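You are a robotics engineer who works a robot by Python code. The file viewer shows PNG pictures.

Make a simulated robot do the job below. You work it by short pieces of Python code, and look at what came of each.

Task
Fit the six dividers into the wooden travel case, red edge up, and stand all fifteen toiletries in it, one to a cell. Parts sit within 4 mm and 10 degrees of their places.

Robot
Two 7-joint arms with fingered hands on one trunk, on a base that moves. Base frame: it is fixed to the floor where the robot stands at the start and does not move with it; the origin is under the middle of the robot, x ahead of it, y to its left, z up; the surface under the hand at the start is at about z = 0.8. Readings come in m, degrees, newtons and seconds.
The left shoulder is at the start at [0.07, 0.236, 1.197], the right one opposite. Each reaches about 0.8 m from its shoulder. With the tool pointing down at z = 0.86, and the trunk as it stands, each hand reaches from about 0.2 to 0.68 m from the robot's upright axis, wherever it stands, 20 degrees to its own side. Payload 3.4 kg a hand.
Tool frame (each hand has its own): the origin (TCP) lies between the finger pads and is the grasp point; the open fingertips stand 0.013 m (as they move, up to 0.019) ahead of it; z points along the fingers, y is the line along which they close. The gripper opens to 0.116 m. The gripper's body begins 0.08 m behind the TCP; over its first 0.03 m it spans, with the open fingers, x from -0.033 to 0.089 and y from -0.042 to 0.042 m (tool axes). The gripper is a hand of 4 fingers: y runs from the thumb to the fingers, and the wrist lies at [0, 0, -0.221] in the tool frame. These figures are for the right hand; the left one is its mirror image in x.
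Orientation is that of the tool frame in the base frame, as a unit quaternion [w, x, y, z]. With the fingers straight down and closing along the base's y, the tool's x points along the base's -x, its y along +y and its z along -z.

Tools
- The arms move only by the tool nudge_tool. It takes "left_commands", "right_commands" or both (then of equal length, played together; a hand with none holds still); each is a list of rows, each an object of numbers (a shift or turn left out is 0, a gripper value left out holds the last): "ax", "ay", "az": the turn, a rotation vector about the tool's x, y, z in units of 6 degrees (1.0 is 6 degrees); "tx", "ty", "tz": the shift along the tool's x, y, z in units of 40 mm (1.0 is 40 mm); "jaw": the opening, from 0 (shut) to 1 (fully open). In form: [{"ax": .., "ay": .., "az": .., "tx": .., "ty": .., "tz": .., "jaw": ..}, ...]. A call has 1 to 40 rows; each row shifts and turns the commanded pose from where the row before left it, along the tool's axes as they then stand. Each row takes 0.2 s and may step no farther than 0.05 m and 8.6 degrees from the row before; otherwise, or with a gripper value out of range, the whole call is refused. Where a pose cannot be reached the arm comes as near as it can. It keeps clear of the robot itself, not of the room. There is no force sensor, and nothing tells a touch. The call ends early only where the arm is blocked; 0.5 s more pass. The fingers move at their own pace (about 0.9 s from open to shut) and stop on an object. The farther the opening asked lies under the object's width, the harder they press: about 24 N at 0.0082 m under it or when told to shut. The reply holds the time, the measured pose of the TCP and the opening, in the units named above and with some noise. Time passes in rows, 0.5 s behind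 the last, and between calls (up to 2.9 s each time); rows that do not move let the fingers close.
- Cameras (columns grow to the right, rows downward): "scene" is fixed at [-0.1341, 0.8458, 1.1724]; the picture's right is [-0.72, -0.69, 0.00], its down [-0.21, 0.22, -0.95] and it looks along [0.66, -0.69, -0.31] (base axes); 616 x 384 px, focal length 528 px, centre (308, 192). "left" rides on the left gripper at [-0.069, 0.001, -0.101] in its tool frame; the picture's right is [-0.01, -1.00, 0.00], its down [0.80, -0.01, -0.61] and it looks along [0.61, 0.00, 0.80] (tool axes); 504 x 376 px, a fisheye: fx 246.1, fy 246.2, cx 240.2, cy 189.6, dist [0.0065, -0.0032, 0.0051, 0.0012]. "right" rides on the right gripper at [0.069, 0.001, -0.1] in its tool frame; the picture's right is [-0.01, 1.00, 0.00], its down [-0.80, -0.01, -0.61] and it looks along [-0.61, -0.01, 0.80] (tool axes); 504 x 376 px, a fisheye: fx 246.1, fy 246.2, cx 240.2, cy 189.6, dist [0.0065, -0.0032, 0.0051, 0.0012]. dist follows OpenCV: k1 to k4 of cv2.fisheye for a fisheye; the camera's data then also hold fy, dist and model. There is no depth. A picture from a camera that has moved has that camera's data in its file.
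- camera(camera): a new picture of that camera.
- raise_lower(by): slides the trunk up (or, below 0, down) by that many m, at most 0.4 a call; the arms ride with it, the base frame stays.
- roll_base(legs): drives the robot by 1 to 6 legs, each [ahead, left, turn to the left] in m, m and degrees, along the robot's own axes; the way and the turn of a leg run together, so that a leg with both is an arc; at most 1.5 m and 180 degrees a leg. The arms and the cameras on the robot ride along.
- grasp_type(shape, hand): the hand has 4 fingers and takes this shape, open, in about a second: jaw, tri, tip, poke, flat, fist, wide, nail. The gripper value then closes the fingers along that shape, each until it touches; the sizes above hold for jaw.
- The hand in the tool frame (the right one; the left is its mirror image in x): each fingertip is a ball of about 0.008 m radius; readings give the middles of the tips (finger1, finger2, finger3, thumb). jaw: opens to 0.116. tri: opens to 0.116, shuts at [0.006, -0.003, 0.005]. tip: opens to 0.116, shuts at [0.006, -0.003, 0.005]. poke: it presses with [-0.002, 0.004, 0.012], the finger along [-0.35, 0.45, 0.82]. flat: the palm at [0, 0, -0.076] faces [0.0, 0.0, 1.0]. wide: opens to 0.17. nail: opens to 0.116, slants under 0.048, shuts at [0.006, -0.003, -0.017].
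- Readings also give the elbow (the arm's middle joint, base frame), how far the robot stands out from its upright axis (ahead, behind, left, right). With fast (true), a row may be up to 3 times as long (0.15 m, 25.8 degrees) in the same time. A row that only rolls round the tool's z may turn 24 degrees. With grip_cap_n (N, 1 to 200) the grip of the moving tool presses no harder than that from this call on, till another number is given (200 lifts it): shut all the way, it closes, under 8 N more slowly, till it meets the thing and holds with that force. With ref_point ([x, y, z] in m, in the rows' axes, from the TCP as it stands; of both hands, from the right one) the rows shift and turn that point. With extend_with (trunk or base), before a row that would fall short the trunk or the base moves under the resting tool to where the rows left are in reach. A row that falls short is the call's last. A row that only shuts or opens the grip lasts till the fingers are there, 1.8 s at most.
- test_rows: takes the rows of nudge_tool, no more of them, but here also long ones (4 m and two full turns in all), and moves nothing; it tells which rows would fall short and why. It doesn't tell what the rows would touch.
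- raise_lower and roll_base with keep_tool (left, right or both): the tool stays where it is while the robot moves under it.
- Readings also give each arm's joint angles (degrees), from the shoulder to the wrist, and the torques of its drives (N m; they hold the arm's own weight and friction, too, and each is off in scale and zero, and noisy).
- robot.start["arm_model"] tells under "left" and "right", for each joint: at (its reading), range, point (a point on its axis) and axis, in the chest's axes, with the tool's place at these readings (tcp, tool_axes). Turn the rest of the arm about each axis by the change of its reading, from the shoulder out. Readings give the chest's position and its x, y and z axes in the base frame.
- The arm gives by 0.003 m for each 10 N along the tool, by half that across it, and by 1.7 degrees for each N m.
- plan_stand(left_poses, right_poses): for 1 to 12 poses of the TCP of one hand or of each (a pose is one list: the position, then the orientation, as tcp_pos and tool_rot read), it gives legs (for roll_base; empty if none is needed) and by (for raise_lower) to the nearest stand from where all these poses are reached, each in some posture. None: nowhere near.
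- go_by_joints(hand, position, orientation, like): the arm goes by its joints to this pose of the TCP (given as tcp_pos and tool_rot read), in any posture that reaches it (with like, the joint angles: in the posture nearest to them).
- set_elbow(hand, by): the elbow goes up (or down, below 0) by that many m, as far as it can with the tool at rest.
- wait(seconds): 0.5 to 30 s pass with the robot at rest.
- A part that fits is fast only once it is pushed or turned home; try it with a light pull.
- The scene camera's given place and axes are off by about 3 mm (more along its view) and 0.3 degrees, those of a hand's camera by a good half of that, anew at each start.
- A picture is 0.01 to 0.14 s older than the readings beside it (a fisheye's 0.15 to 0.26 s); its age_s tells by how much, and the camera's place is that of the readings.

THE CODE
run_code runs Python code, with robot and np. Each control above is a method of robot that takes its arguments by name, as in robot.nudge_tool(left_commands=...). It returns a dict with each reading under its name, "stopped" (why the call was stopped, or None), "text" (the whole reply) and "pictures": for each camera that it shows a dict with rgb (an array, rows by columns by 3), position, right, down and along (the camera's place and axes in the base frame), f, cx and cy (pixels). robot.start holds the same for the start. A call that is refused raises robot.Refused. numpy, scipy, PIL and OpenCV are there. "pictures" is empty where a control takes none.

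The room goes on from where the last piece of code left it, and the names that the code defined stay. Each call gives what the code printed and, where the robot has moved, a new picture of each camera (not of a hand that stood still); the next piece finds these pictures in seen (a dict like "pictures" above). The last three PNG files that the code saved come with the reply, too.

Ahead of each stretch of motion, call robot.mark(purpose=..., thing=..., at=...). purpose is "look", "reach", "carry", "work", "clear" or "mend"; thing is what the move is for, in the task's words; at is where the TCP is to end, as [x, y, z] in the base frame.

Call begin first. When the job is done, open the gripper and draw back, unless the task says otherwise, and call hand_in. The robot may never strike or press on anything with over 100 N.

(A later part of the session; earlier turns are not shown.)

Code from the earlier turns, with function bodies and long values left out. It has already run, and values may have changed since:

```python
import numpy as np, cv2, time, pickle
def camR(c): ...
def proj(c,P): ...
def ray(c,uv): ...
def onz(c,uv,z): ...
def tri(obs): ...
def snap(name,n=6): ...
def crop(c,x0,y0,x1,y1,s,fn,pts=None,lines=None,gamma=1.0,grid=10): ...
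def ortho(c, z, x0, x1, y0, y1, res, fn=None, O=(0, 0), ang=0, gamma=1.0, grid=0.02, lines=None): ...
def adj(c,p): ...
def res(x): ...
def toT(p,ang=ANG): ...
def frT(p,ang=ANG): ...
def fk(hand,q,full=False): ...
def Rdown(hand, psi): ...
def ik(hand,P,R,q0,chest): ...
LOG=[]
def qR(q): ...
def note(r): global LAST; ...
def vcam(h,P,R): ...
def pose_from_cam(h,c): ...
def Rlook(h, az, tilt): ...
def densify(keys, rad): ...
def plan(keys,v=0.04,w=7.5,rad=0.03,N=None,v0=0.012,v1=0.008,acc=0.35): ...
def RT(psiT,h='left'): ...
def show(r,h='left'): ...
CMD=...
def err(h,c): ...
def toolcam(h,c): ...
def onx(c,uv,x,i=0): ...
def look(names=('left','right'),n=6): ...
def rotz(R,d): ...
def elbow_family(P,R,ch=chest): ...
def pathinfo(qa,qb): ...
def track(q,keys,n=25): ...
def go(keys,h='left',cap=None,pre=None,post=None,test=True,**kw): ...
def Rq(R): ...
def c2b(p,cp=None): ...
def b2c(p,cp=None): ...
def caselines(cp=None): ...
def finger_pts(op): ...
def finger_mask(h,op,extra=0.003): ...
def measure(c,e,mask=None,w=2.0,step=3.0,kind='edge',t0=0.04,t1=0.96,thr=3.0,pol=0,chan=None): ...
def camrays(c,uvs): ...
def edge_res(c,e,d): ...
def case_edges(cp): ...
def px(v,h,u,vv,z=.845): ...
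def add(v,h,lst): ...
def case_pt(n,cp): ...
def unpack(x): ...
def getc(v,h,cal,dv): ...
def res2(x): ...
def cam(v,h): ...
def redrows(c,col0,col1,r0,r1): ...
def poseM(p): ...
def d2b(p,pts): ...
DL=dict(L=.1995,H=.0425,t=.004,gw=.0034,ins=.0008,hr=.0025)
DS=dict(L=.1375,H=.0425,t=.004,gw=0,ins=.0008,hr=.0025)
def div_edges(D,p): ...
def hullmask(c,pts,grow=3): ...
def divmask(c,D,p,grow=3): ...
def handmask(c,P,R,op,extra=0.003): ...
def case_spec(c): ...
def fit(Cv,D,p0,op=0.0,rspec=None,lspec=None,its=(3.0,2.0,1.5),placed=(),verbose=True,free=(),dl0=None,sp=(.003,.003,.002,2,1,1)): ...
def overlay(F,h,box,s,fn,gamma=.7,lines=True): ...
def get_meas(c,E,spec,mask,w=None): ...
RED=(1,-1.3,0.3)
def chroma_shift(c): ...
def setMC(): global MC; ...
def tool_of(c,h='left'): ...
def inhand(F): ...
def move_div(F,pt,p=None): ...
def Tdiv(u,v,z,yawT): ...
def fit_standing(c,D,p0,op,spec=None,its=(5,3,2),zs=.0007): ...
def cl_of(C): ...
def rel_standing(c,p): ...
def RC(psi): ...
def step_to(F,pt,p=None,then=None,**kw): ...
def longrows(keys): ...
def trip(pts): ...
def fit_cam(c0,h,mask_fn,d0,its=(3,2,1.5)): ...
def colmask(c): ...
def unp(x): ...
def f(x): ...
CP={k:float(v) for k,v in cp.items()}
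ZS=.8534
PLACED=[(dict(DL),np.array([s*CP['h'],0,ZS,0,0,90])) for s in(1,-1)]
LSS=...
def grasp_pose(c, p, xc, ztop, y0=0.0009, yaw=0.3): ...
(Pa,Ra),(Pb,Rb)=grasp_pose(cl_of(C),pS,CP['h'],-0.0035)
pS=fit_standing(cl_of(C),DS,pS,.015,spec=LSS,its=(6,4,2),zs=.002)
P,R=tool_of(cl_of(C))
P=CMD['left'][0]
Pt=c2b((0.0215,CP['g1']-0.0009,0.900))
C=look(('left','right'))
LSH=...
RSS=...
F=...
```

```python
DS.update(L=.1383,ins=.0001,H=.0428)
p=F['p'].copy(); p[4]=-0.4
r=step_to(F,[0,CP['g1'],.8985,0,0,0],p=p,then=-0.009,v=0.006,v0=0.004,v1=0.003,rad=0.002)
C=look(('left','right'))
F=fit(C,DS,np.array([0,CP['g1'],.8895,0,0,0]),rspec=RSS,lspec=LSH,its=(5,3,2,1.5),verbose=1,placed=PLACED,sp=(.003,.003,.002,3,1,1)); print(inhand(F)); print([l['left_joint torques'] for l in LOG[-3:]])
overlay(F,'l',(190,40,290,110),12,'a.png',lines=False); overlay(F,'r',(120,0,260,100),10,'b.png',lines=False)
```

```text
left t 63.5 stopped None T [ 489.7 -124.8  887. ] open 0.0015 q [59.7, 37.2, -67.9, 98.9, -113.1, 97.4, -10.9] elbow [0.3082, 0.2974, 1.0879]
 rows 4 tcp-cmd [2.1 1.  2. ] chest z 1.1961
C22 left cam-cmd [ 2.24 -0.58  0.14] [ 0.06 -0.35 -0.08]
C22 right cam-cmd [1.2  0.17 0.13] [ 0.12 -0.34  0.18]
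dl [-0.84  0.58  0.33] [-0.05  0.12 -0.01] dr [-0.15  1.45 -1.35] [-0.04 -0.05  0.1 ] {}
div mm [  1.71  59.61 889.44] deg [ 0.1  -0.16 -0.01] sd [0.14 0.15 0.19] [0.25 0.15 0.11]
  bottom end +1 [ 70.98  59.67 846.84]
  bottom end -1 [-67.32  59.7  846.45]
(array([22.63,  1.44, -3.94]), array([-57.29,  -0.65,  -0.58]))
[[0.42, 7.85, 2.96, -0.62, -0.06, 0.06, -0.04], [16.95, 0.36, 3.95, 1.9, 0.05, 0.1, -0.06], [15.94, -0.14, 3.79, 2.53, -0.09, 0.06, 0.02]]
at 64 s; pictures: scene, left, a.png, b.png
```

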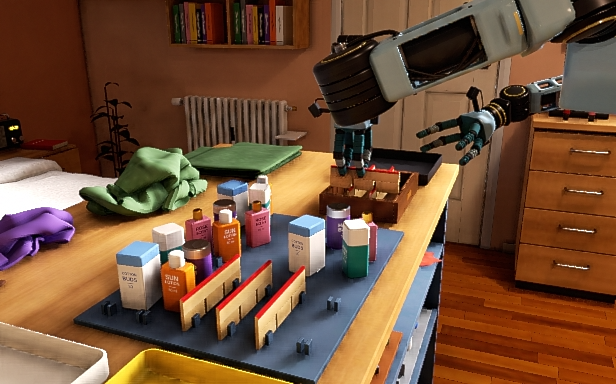

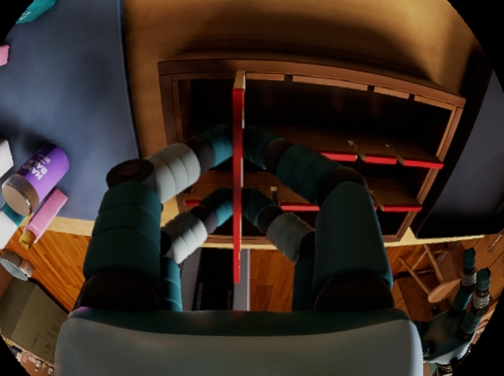

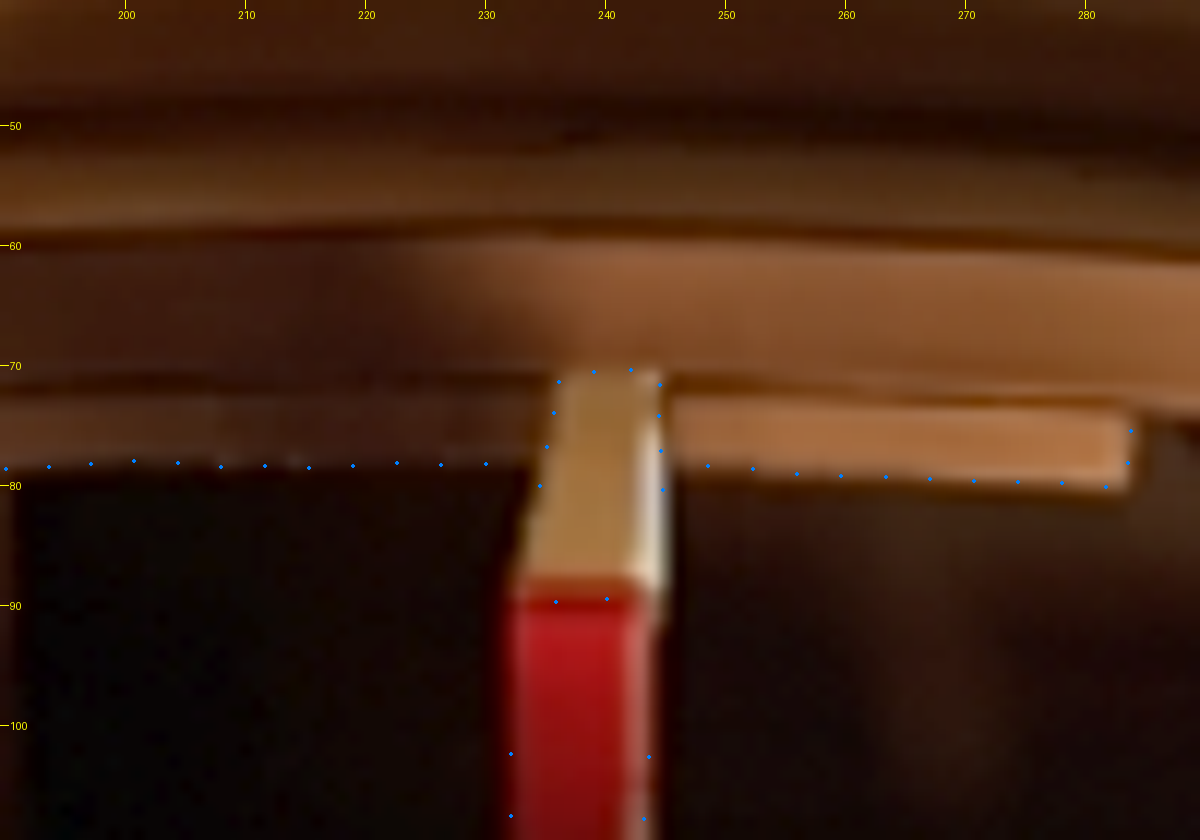

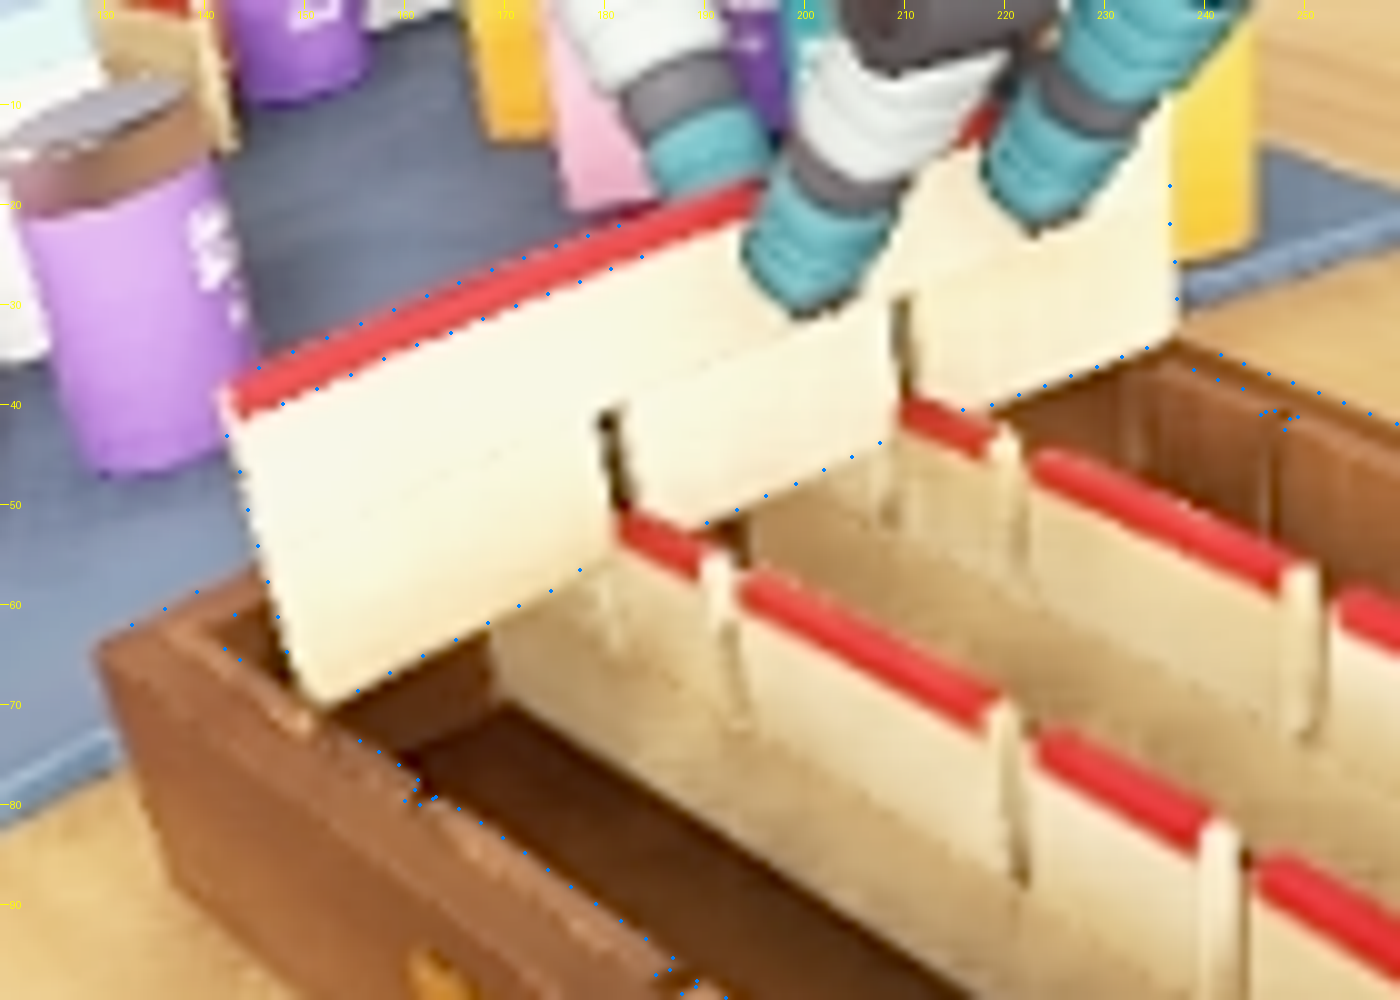

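```python
r=step_to(F,[0.0002,CP['g1'],.8885,0.1,0,0],then=-0.005,N=4,rad=0) if False else None
(Pa,Ra),(Pb,Rb)=move_div(F,np.array([0.0002,CP['g1'],.8885,0.1,0,0])); CMD['left']=[Pb,Rb,0.0]
pre=plan([(Pa,Ra,0),(Pb,Rb,0)],N=1)+[dict(jaw=0.0)]
r=go([(Pb+[0,0,-0.005],Rb,0)],N=2,pre=pre)
C=look(('left','right'))
F=fit(C,DS,np.array([0,CP['g1'],.8835,0,0,0]),rspec=RSS,lspec=LSH,its=(5,3,2,1.5),verbose=1,placed=PLACED,sp=(.003,.003,.002,3,1,1)); print(inhand(F)); print([l['left_joint torques'] for l in LOG[-3:]])
overlay(F,'l',(190,40,290,110),12,'a.png',lines=False); overlay(F,'r',(120,0,260,100),10,'b.png',lines=False)
```

```text
left t 64.6 stopped None T [ 487.2 -126.   880.9] open 0.0014 q [59.2, 37.0, -68.0, 98.4, -113.0, 96.9, -11.1] elbow [0.307, 0.2987, 1.0844]
 rows 4 tcp-cmd [-0.4 -0.1  1.6] chest z 1.1961
C23 left cam-cmd [0.12 0.64 1.44] [ 0.01  0.53 -0.11]
C23 right cam-cmd [1.43 0.48 0.12] [ 0.1  -0.34  0.19]
dl [0.59 0.68 0.68] [ 0.1   0.16 -0.  ] dr [-0.09  1.69 -1.65] [-0.04 -0.05  0.09] {}
div mm [ -0.42  59.09 885.25] deg [ 0.64  0.88 -0.19] sd [0.14 0.14 0.19] [0.24 0.15 0.11]
  bottom end +1 [ 68.06  59.34 841.39]
  bottom end -1 [-70.22  59.81 843.52]
(array([22.66,  1.2 , -4.35]), array([-57.29,  -0.85,  -0.13]))
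[[16.95, 0.36, 3.95, 1.9, 0.05, 0.1, -0.06], [15.94, -0.14, 3.79, 2.53, -0.09, 0.06, 0.02], [13.34, -0.52, 2.98, 2.4, 0.51, -0.2, -0.07]]
at 65 s; pictures: scene, left, a.png, b.png
```

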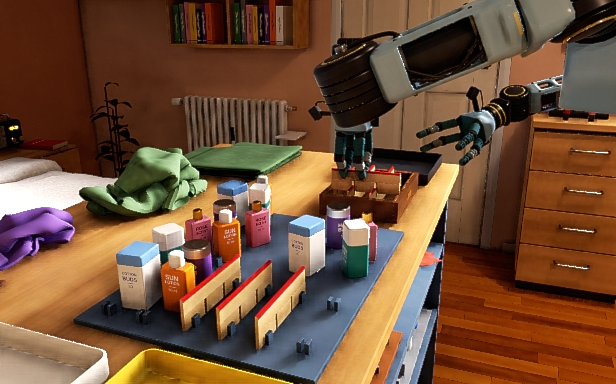

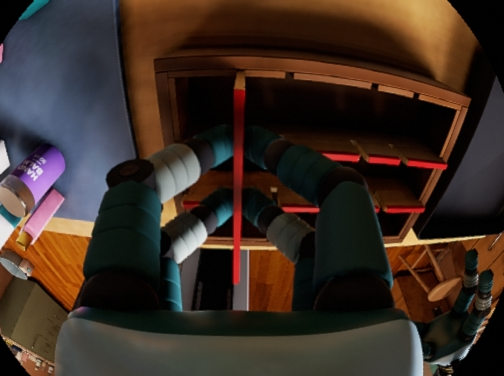

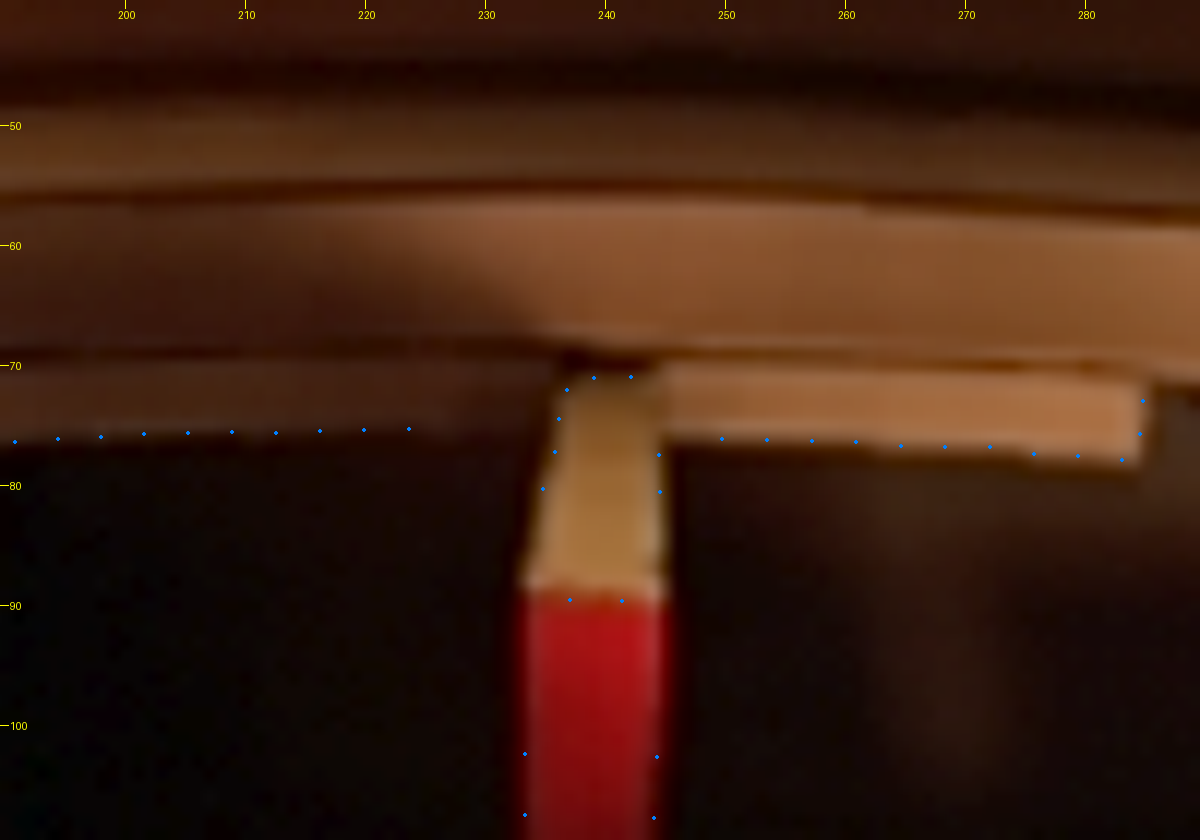

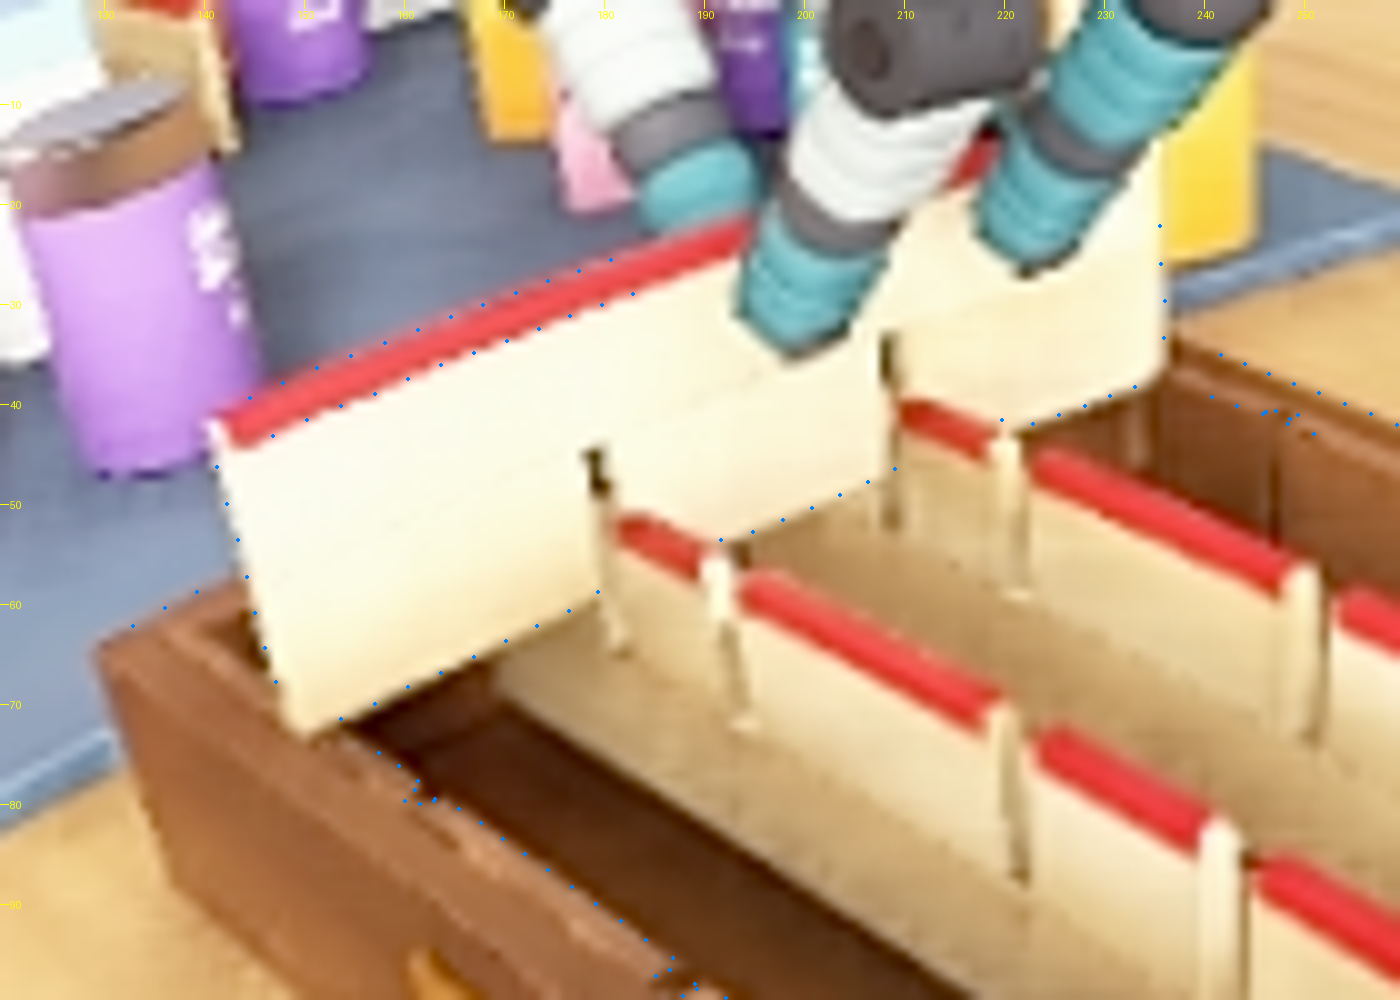

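```python
P,R,_=CMD['left']; ex=c2b((1,0,0))-c2b((0,0,0))
r=go([(P+ex*0.0011+[0,0,0.0012],R,0),(P+ex*0.0011+[0,0,-0.0015],R,0)],N=3,rad=0)
C=look(('left','right'))
F=fit(C,DS,np.array([0,CP['g1'],.8825,0,0,0]),rspec=RSS,lspec=LSH,its=(5,3,2,1.5),verbose=1,placed=PLACED,sp=(.003,.003,.002,3,1,1)); print(inhand(F)); print([l['left_joint torques'] for l in LOG[-3:]])
overlay(F,'l',(190,40,290,110),12,'a.png',lines=False); overlay(F,'r',(120,0,260,100),10,'b.png',lines=False)
```

```text
left t 65.6 stopped None T [ 487.6 -125.5  879.1] open 0.0014 q [59.2, 36.9, -68.2, 98.2, -113.1, 96.9, -11.1] elbow [0.3049, 0.2989, 1.083]
 rows 3 tcp-cmd [-1.1  0.4  1.3] chest z 1.1961
C24 left cam-cmd [-1.11  0.64  0.62] [ 0.22  0.44 -0.  ]
C24 right cam-cmd [1.27 0.34 0.12] [ 0.1  -0.34  0.18]
dl [ 0.83  0.53 -0.56] [-0.08  0.1   0.08] dr [-0.06  1.51 -1.6 ] [-0.05 -0.07  0.08] {}
div mm [  0.03  58.89 884.33] deg [ 0.95  1.5  -0.13] sd [0.14 0.15 0.2 ] [0.23 0.16 0.11]
  bottom end +1 [ 68.04  59.45 839.74]
  bottom end -1 [-70.22  59.76 843.36]
(array([22.68,  1.14, -4.62]), array([-57.29,  -0.81,   0.41]))
[[15.94, -0.14, 3.79, 2.53, -0.09, 0.06, 0.02], [13.34, -0.52, 2.98, 2.4, 0.51, -0.2, -0.07], [12.79, -0.95, 2.69, 2.37, 0.46, -0.06, -0.05]]
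at 66 s; pictures: scene, a.png, b.png
```

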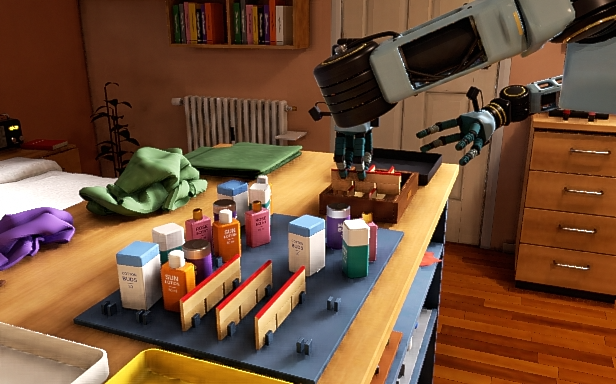

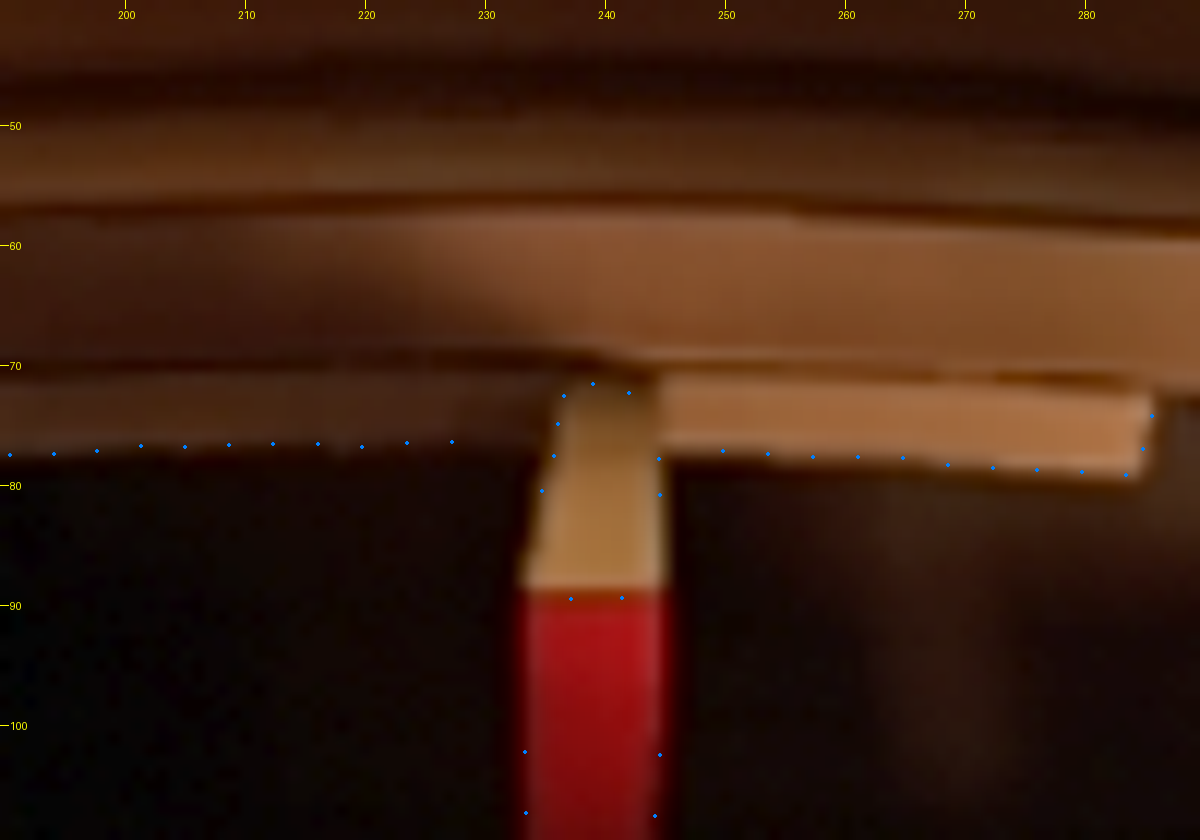

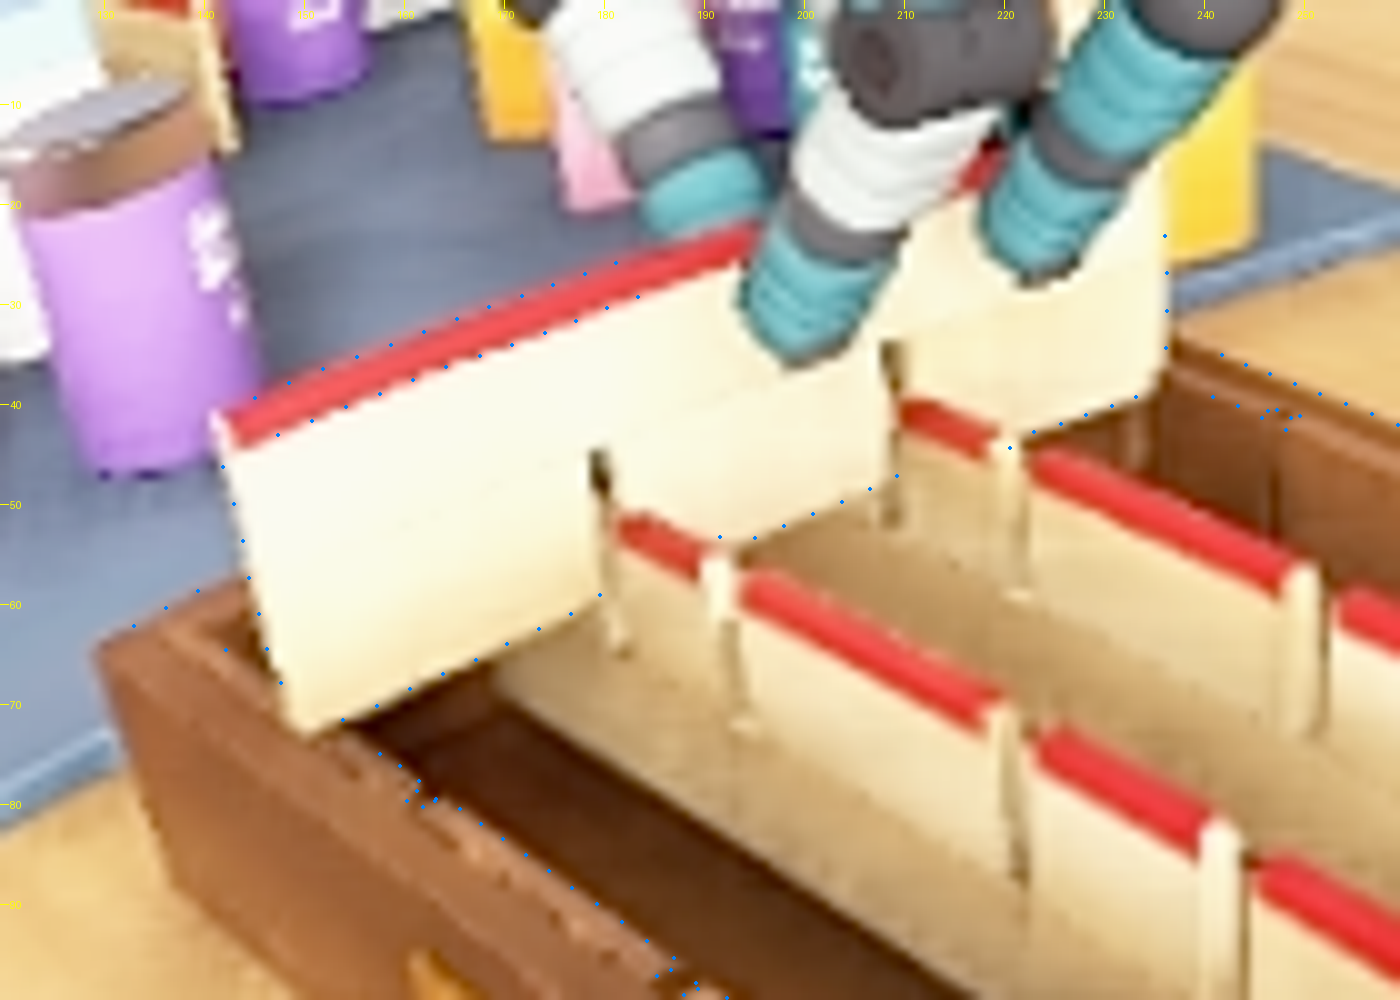

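```python
P,R,_=CMD['left']
robot.mark(purpose='mend',thing='first short divider',at=(P+ex*0.0008+[0,0,0.005]).tolist())
r=go([(P+[0,0,0.004],R,0),(P+ex*0.0008+[0,0,0.005],R,0)],N=2,rad=0)
C=look(('left','right'))
F=fit(C,DS,np.array([0.001,CP['g1'],.8865,0,0.5,0]),rspec=RSS,lspec=LSH,its=(5,3,2,1.5),verbose=1,placed=PLACED,sp=(.003,.003,.002,3,1,1)); print(inhand(F)); print([l['left_joint torques'] for l in LOG[-3:]])
overlay(F,'l',(190,40,290,110),12,'a.png',lines=False); overlay(F,'r',(120,0,260,100),10,'b.png',lines=False)
```

```text
left t 66.3 stopped None T [ 487.3 -125.2  880.8] open 0.0014 q [59.4, 36.9, -68.1, 98.5, -113.0, 97.2, -10.9] elbow [0.3077, 0.2986, 1.0859]
 rows 2 tcp-cmd [-2.2  0.7 -2. ] chest z 1.196
C25 left cam-cmd [-2.3  -0.53  0.23] [ 0.21  0.36 -0.12]
C25 right cam-cmd [1.15 0.32 0.14] [ 0.12 -0.35  0.19]
dl [-0.08 -2.3   2.33] [-0.11  0.09 -0.04] dr [-0.1   1.33 -1.28] [-0.06 -0.03  0.07] {}
div mm [ -0.1   58.78 884.72] deg [ 0.99  0.97 -0.13] sd [0.15 0.15 0.22] [0.23 0.19 0.11]
  bottom end +1 [ 68.31  59.37 840.76]
  bottom end -1 [-69.96  59.68 843.1 ]
(array([22.74,  1.1 , -4.37]), array([-57.29,  -0.77,  -0.08]))
[[13.34, -0.52, 2.98, 2.4, 0.51, -0.2, -0.07], [12.79, -0.95, 2.69, 2.37, 0.46, -0.06, -0.05], [17.03, 0.74, 3.75, 2.54, -0.06, -0.01, 0.0]]
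at 66 s; pictures: scene, a.png, b.png
```

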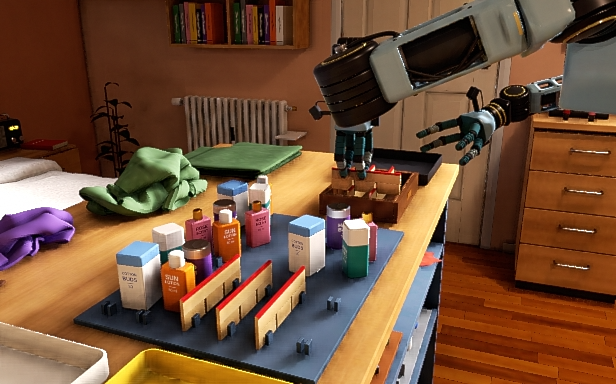

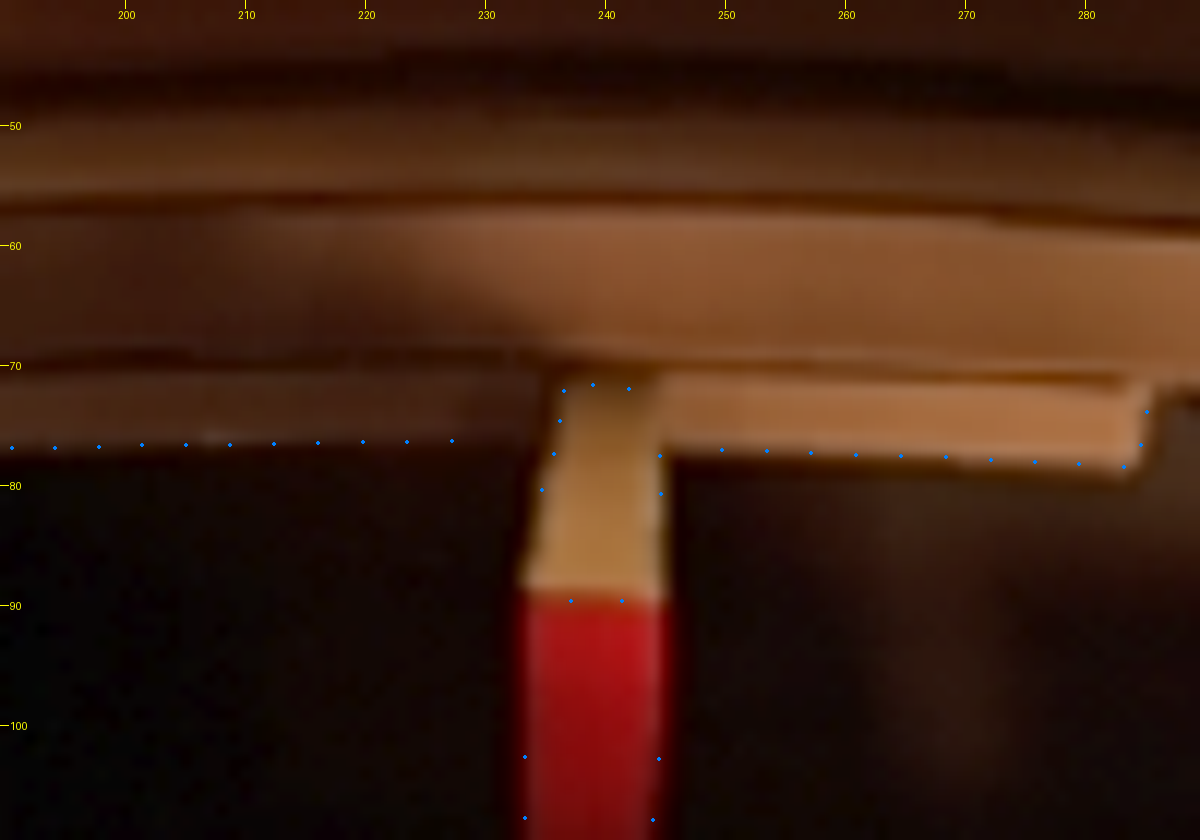

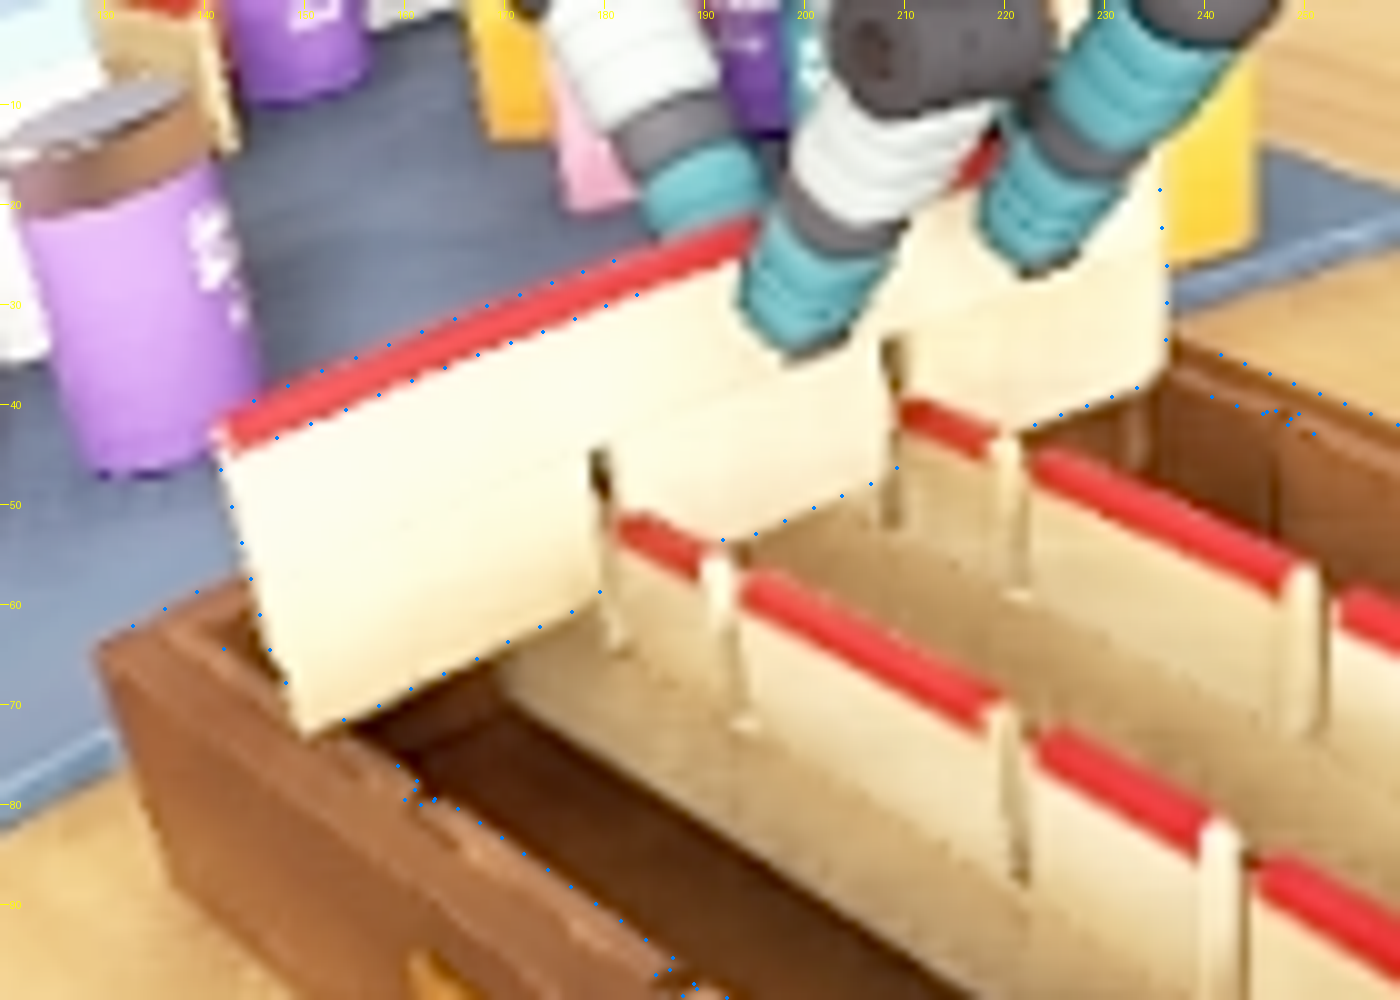

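```python
r=note(robot.wait(seconds=1.0)); show(r)
C=look(('left','right'))
F=fit(C,DS,F['p'],rspec=RSS,lspec=LSH,its=(5,3,2,1.5),verbose=1,placed=PLACED,sp=(.003,.003,.002,3,1,1)); print(inhand(F)); print([l['left_joint torques'] for l in LOG[-3:]])
overlay(F,'l',(190,40,290,110),12,'a.png',lines=False); overlay(F,'r',(120,0,260,100),10,'b.png',lines=False)
```

```text
left t 67.3 stopped None T [ 487.5 -125.1  881. ] open 0.0014 q [59.4, 37.0, -68.1, 98.6, -113.1, 97.2, -10.8] elbow [0.3077, 0.2986, 1.0859]
C26 left cam-cmd [-1.57 -0.29 -0.42] [ 0.29  0.24 -0.03]
C26 right cam-cmd [1.24 0.27 0.14] [ 0.12 -0.34  0.18]
dl [-0.01 -0.2   1.43] [0.02 0.14 0.05] dr [-0.08  1.4  -1.56] [-0.07 -0.05  0.05] {}
div mm [ -0.38  58.74 885.56] deg [ 1.01  0.35 -0.08] sd [0.14 0.15 0.2 ] [0.24 0.15 0.11]
  bottom end +1 [ 68.51  59.4  842.35]
  bottom end -1 [-69.79  59.59 843.19]
(array([22.87,  1.1 , -4.13]), array([-57.29,  -0.76,  -0.44]))
[[12.79, -0.95, 2.69, 2.37, 0.46, -0.06, -0.05], [17.03, 0.74, 3.75, 2.54, -0.06, -0.01, 0.0], [16.55, 0.41, 3.84, 2.31, -0.05, -0.01, -0.03]]
at 67 s; pictures: scene, a.png, b.png
```

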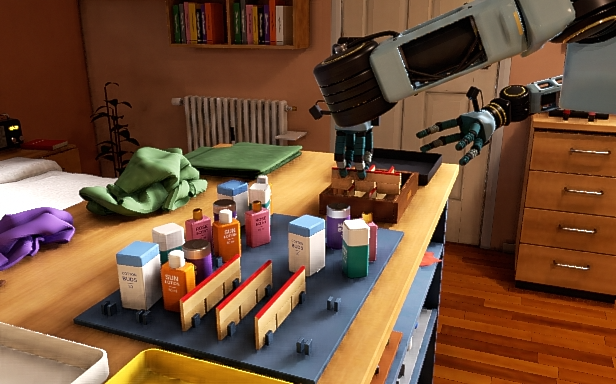

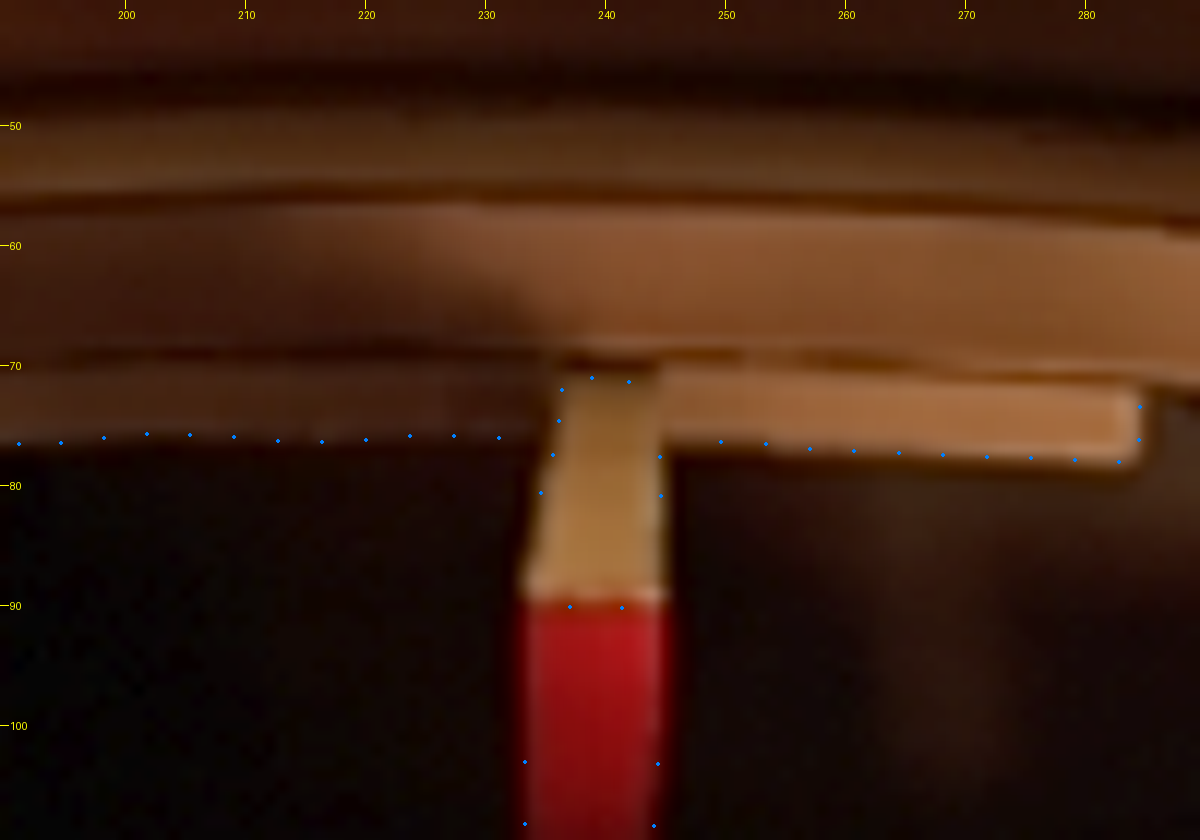

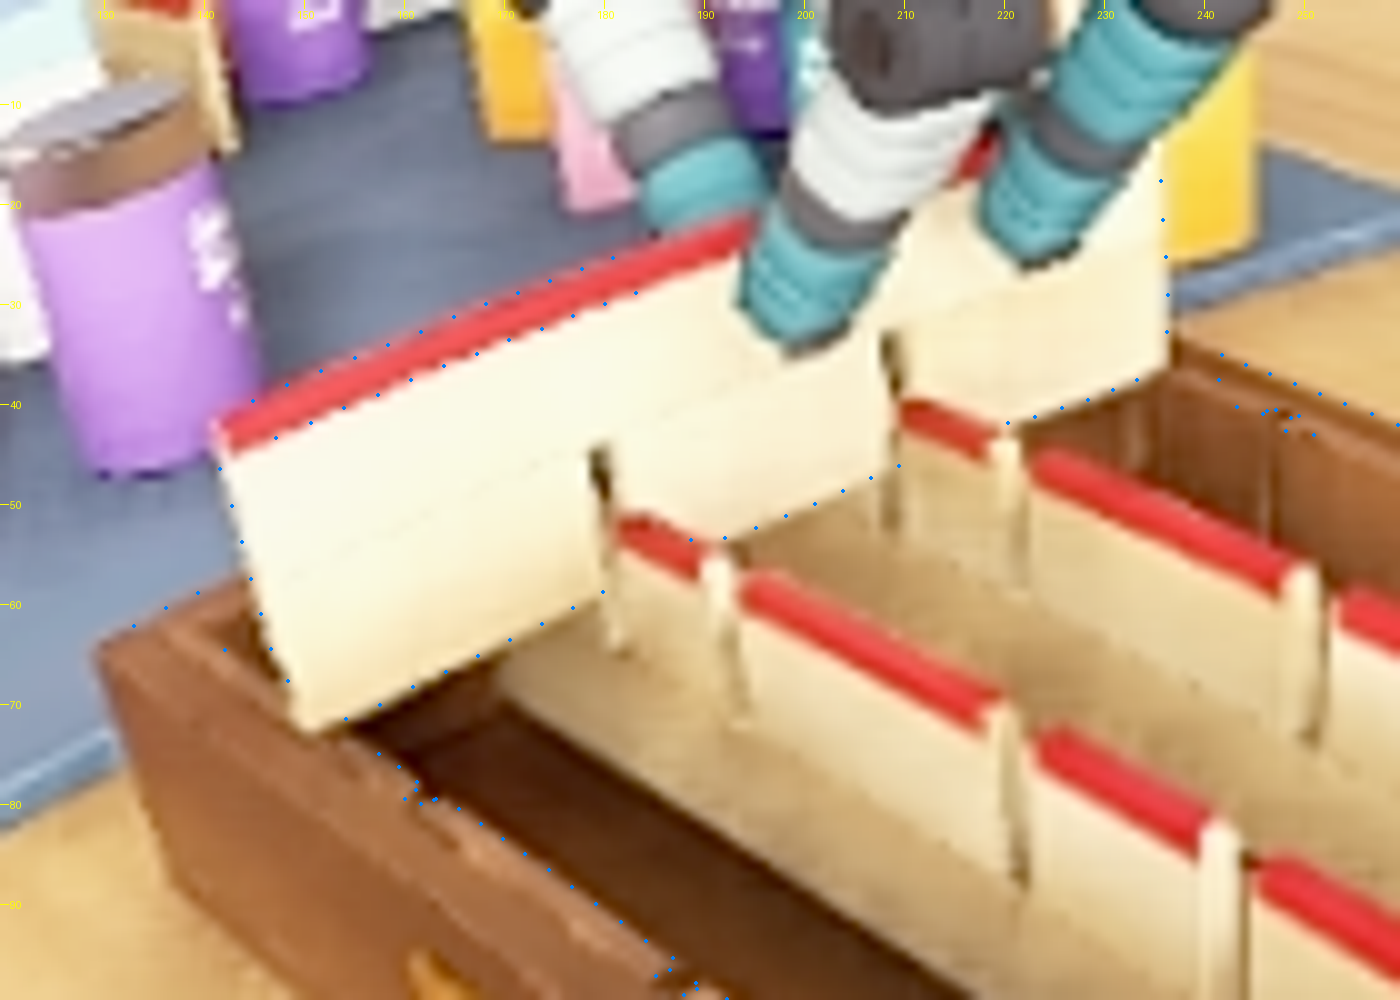

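```python
HOLD=lambda n,j=0.0:[dict(jaw=j)]*n
P,R,_=CMD['left']; P1=P+ex*0.0008+[0,0,0.0005]
robot.mark(purpose='work',thing='first short divider',at=(P1+[0,0,-0.033]).tolist())
pre=plan([(P,R,0),(P1,R,0)],N=1)+HOLD(2); CMD['left']=[P1,R,0.0]
r=go([(P1+[0,0,-0.004],R,0)],N=2,pre=pre,post=HOLD(2))
C=look(('left','right'))
F=fit(C,DS,np.array([0.0,CP['g1'],.8825,0.5,0,0]),rspec=RSS,lspec=LSH,its=(5,3,2,1.5),verbose=1,placed=PLACED,sp=(.003,.003,.002,3,1,1)); print(inhand(F)); print([l['left_joint torques'] for l in LOG[-3:]])
overlay(F,'l',(190,40,290,110),12,'a.png',lines=False); overlay(F,'r',(120,0,260,100),10,'b.png',lines=False)
```

```text
left t 68.7 stopped None T [ 488.2 -124.7  880.5] open 0.0014 q [59.3, 37.0, -68.2, 98.2, -113.2, 96.9, -11.2] elbow [0.3089, 0.2968, 1.0861]
 rows 7 tcp-cmd [-2.   1.2  1.2] chest z 1.1961
C27 left cam-cmd [-3.86  0.06  0.55] [ 0.16  0.3  -0.04]
C27 right cam-cmd [1.03 0.25 0.14] [ 0.12 -0.35  0.18]
dl [-0.   -1.43 -0.67] [0.13 0.1  0.04] dr [-0.06  1.45 -1.37] [-0.03 -0.04  0.07] {}
div mm [  0.69  59.24 884.01] deg [ 1.12  0.22 -0.16] sd [0.15 0.15 0.21] [0.22 0.19 0.11]
  bottom end +1 [ 69.67  59.88 840.95]
  bottom end -1 [-68.63  60.27 841.49]
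(array([22.78,  1.11, -4.36]), array([-57.29,  -0.8 ,  -0.53]))
[[17.03, 0.74, 3.75, 2.54, -0.06, -0.01, 0.0], [16.55, 0.41, 3.84, 2.31, -0.05, -0.01, -0.03], [16.27, 0.79, 3.89, 1.86, -0.33, -0.05, -0.03]]
at 69 s; pictures: scene, a.png, b.png
```

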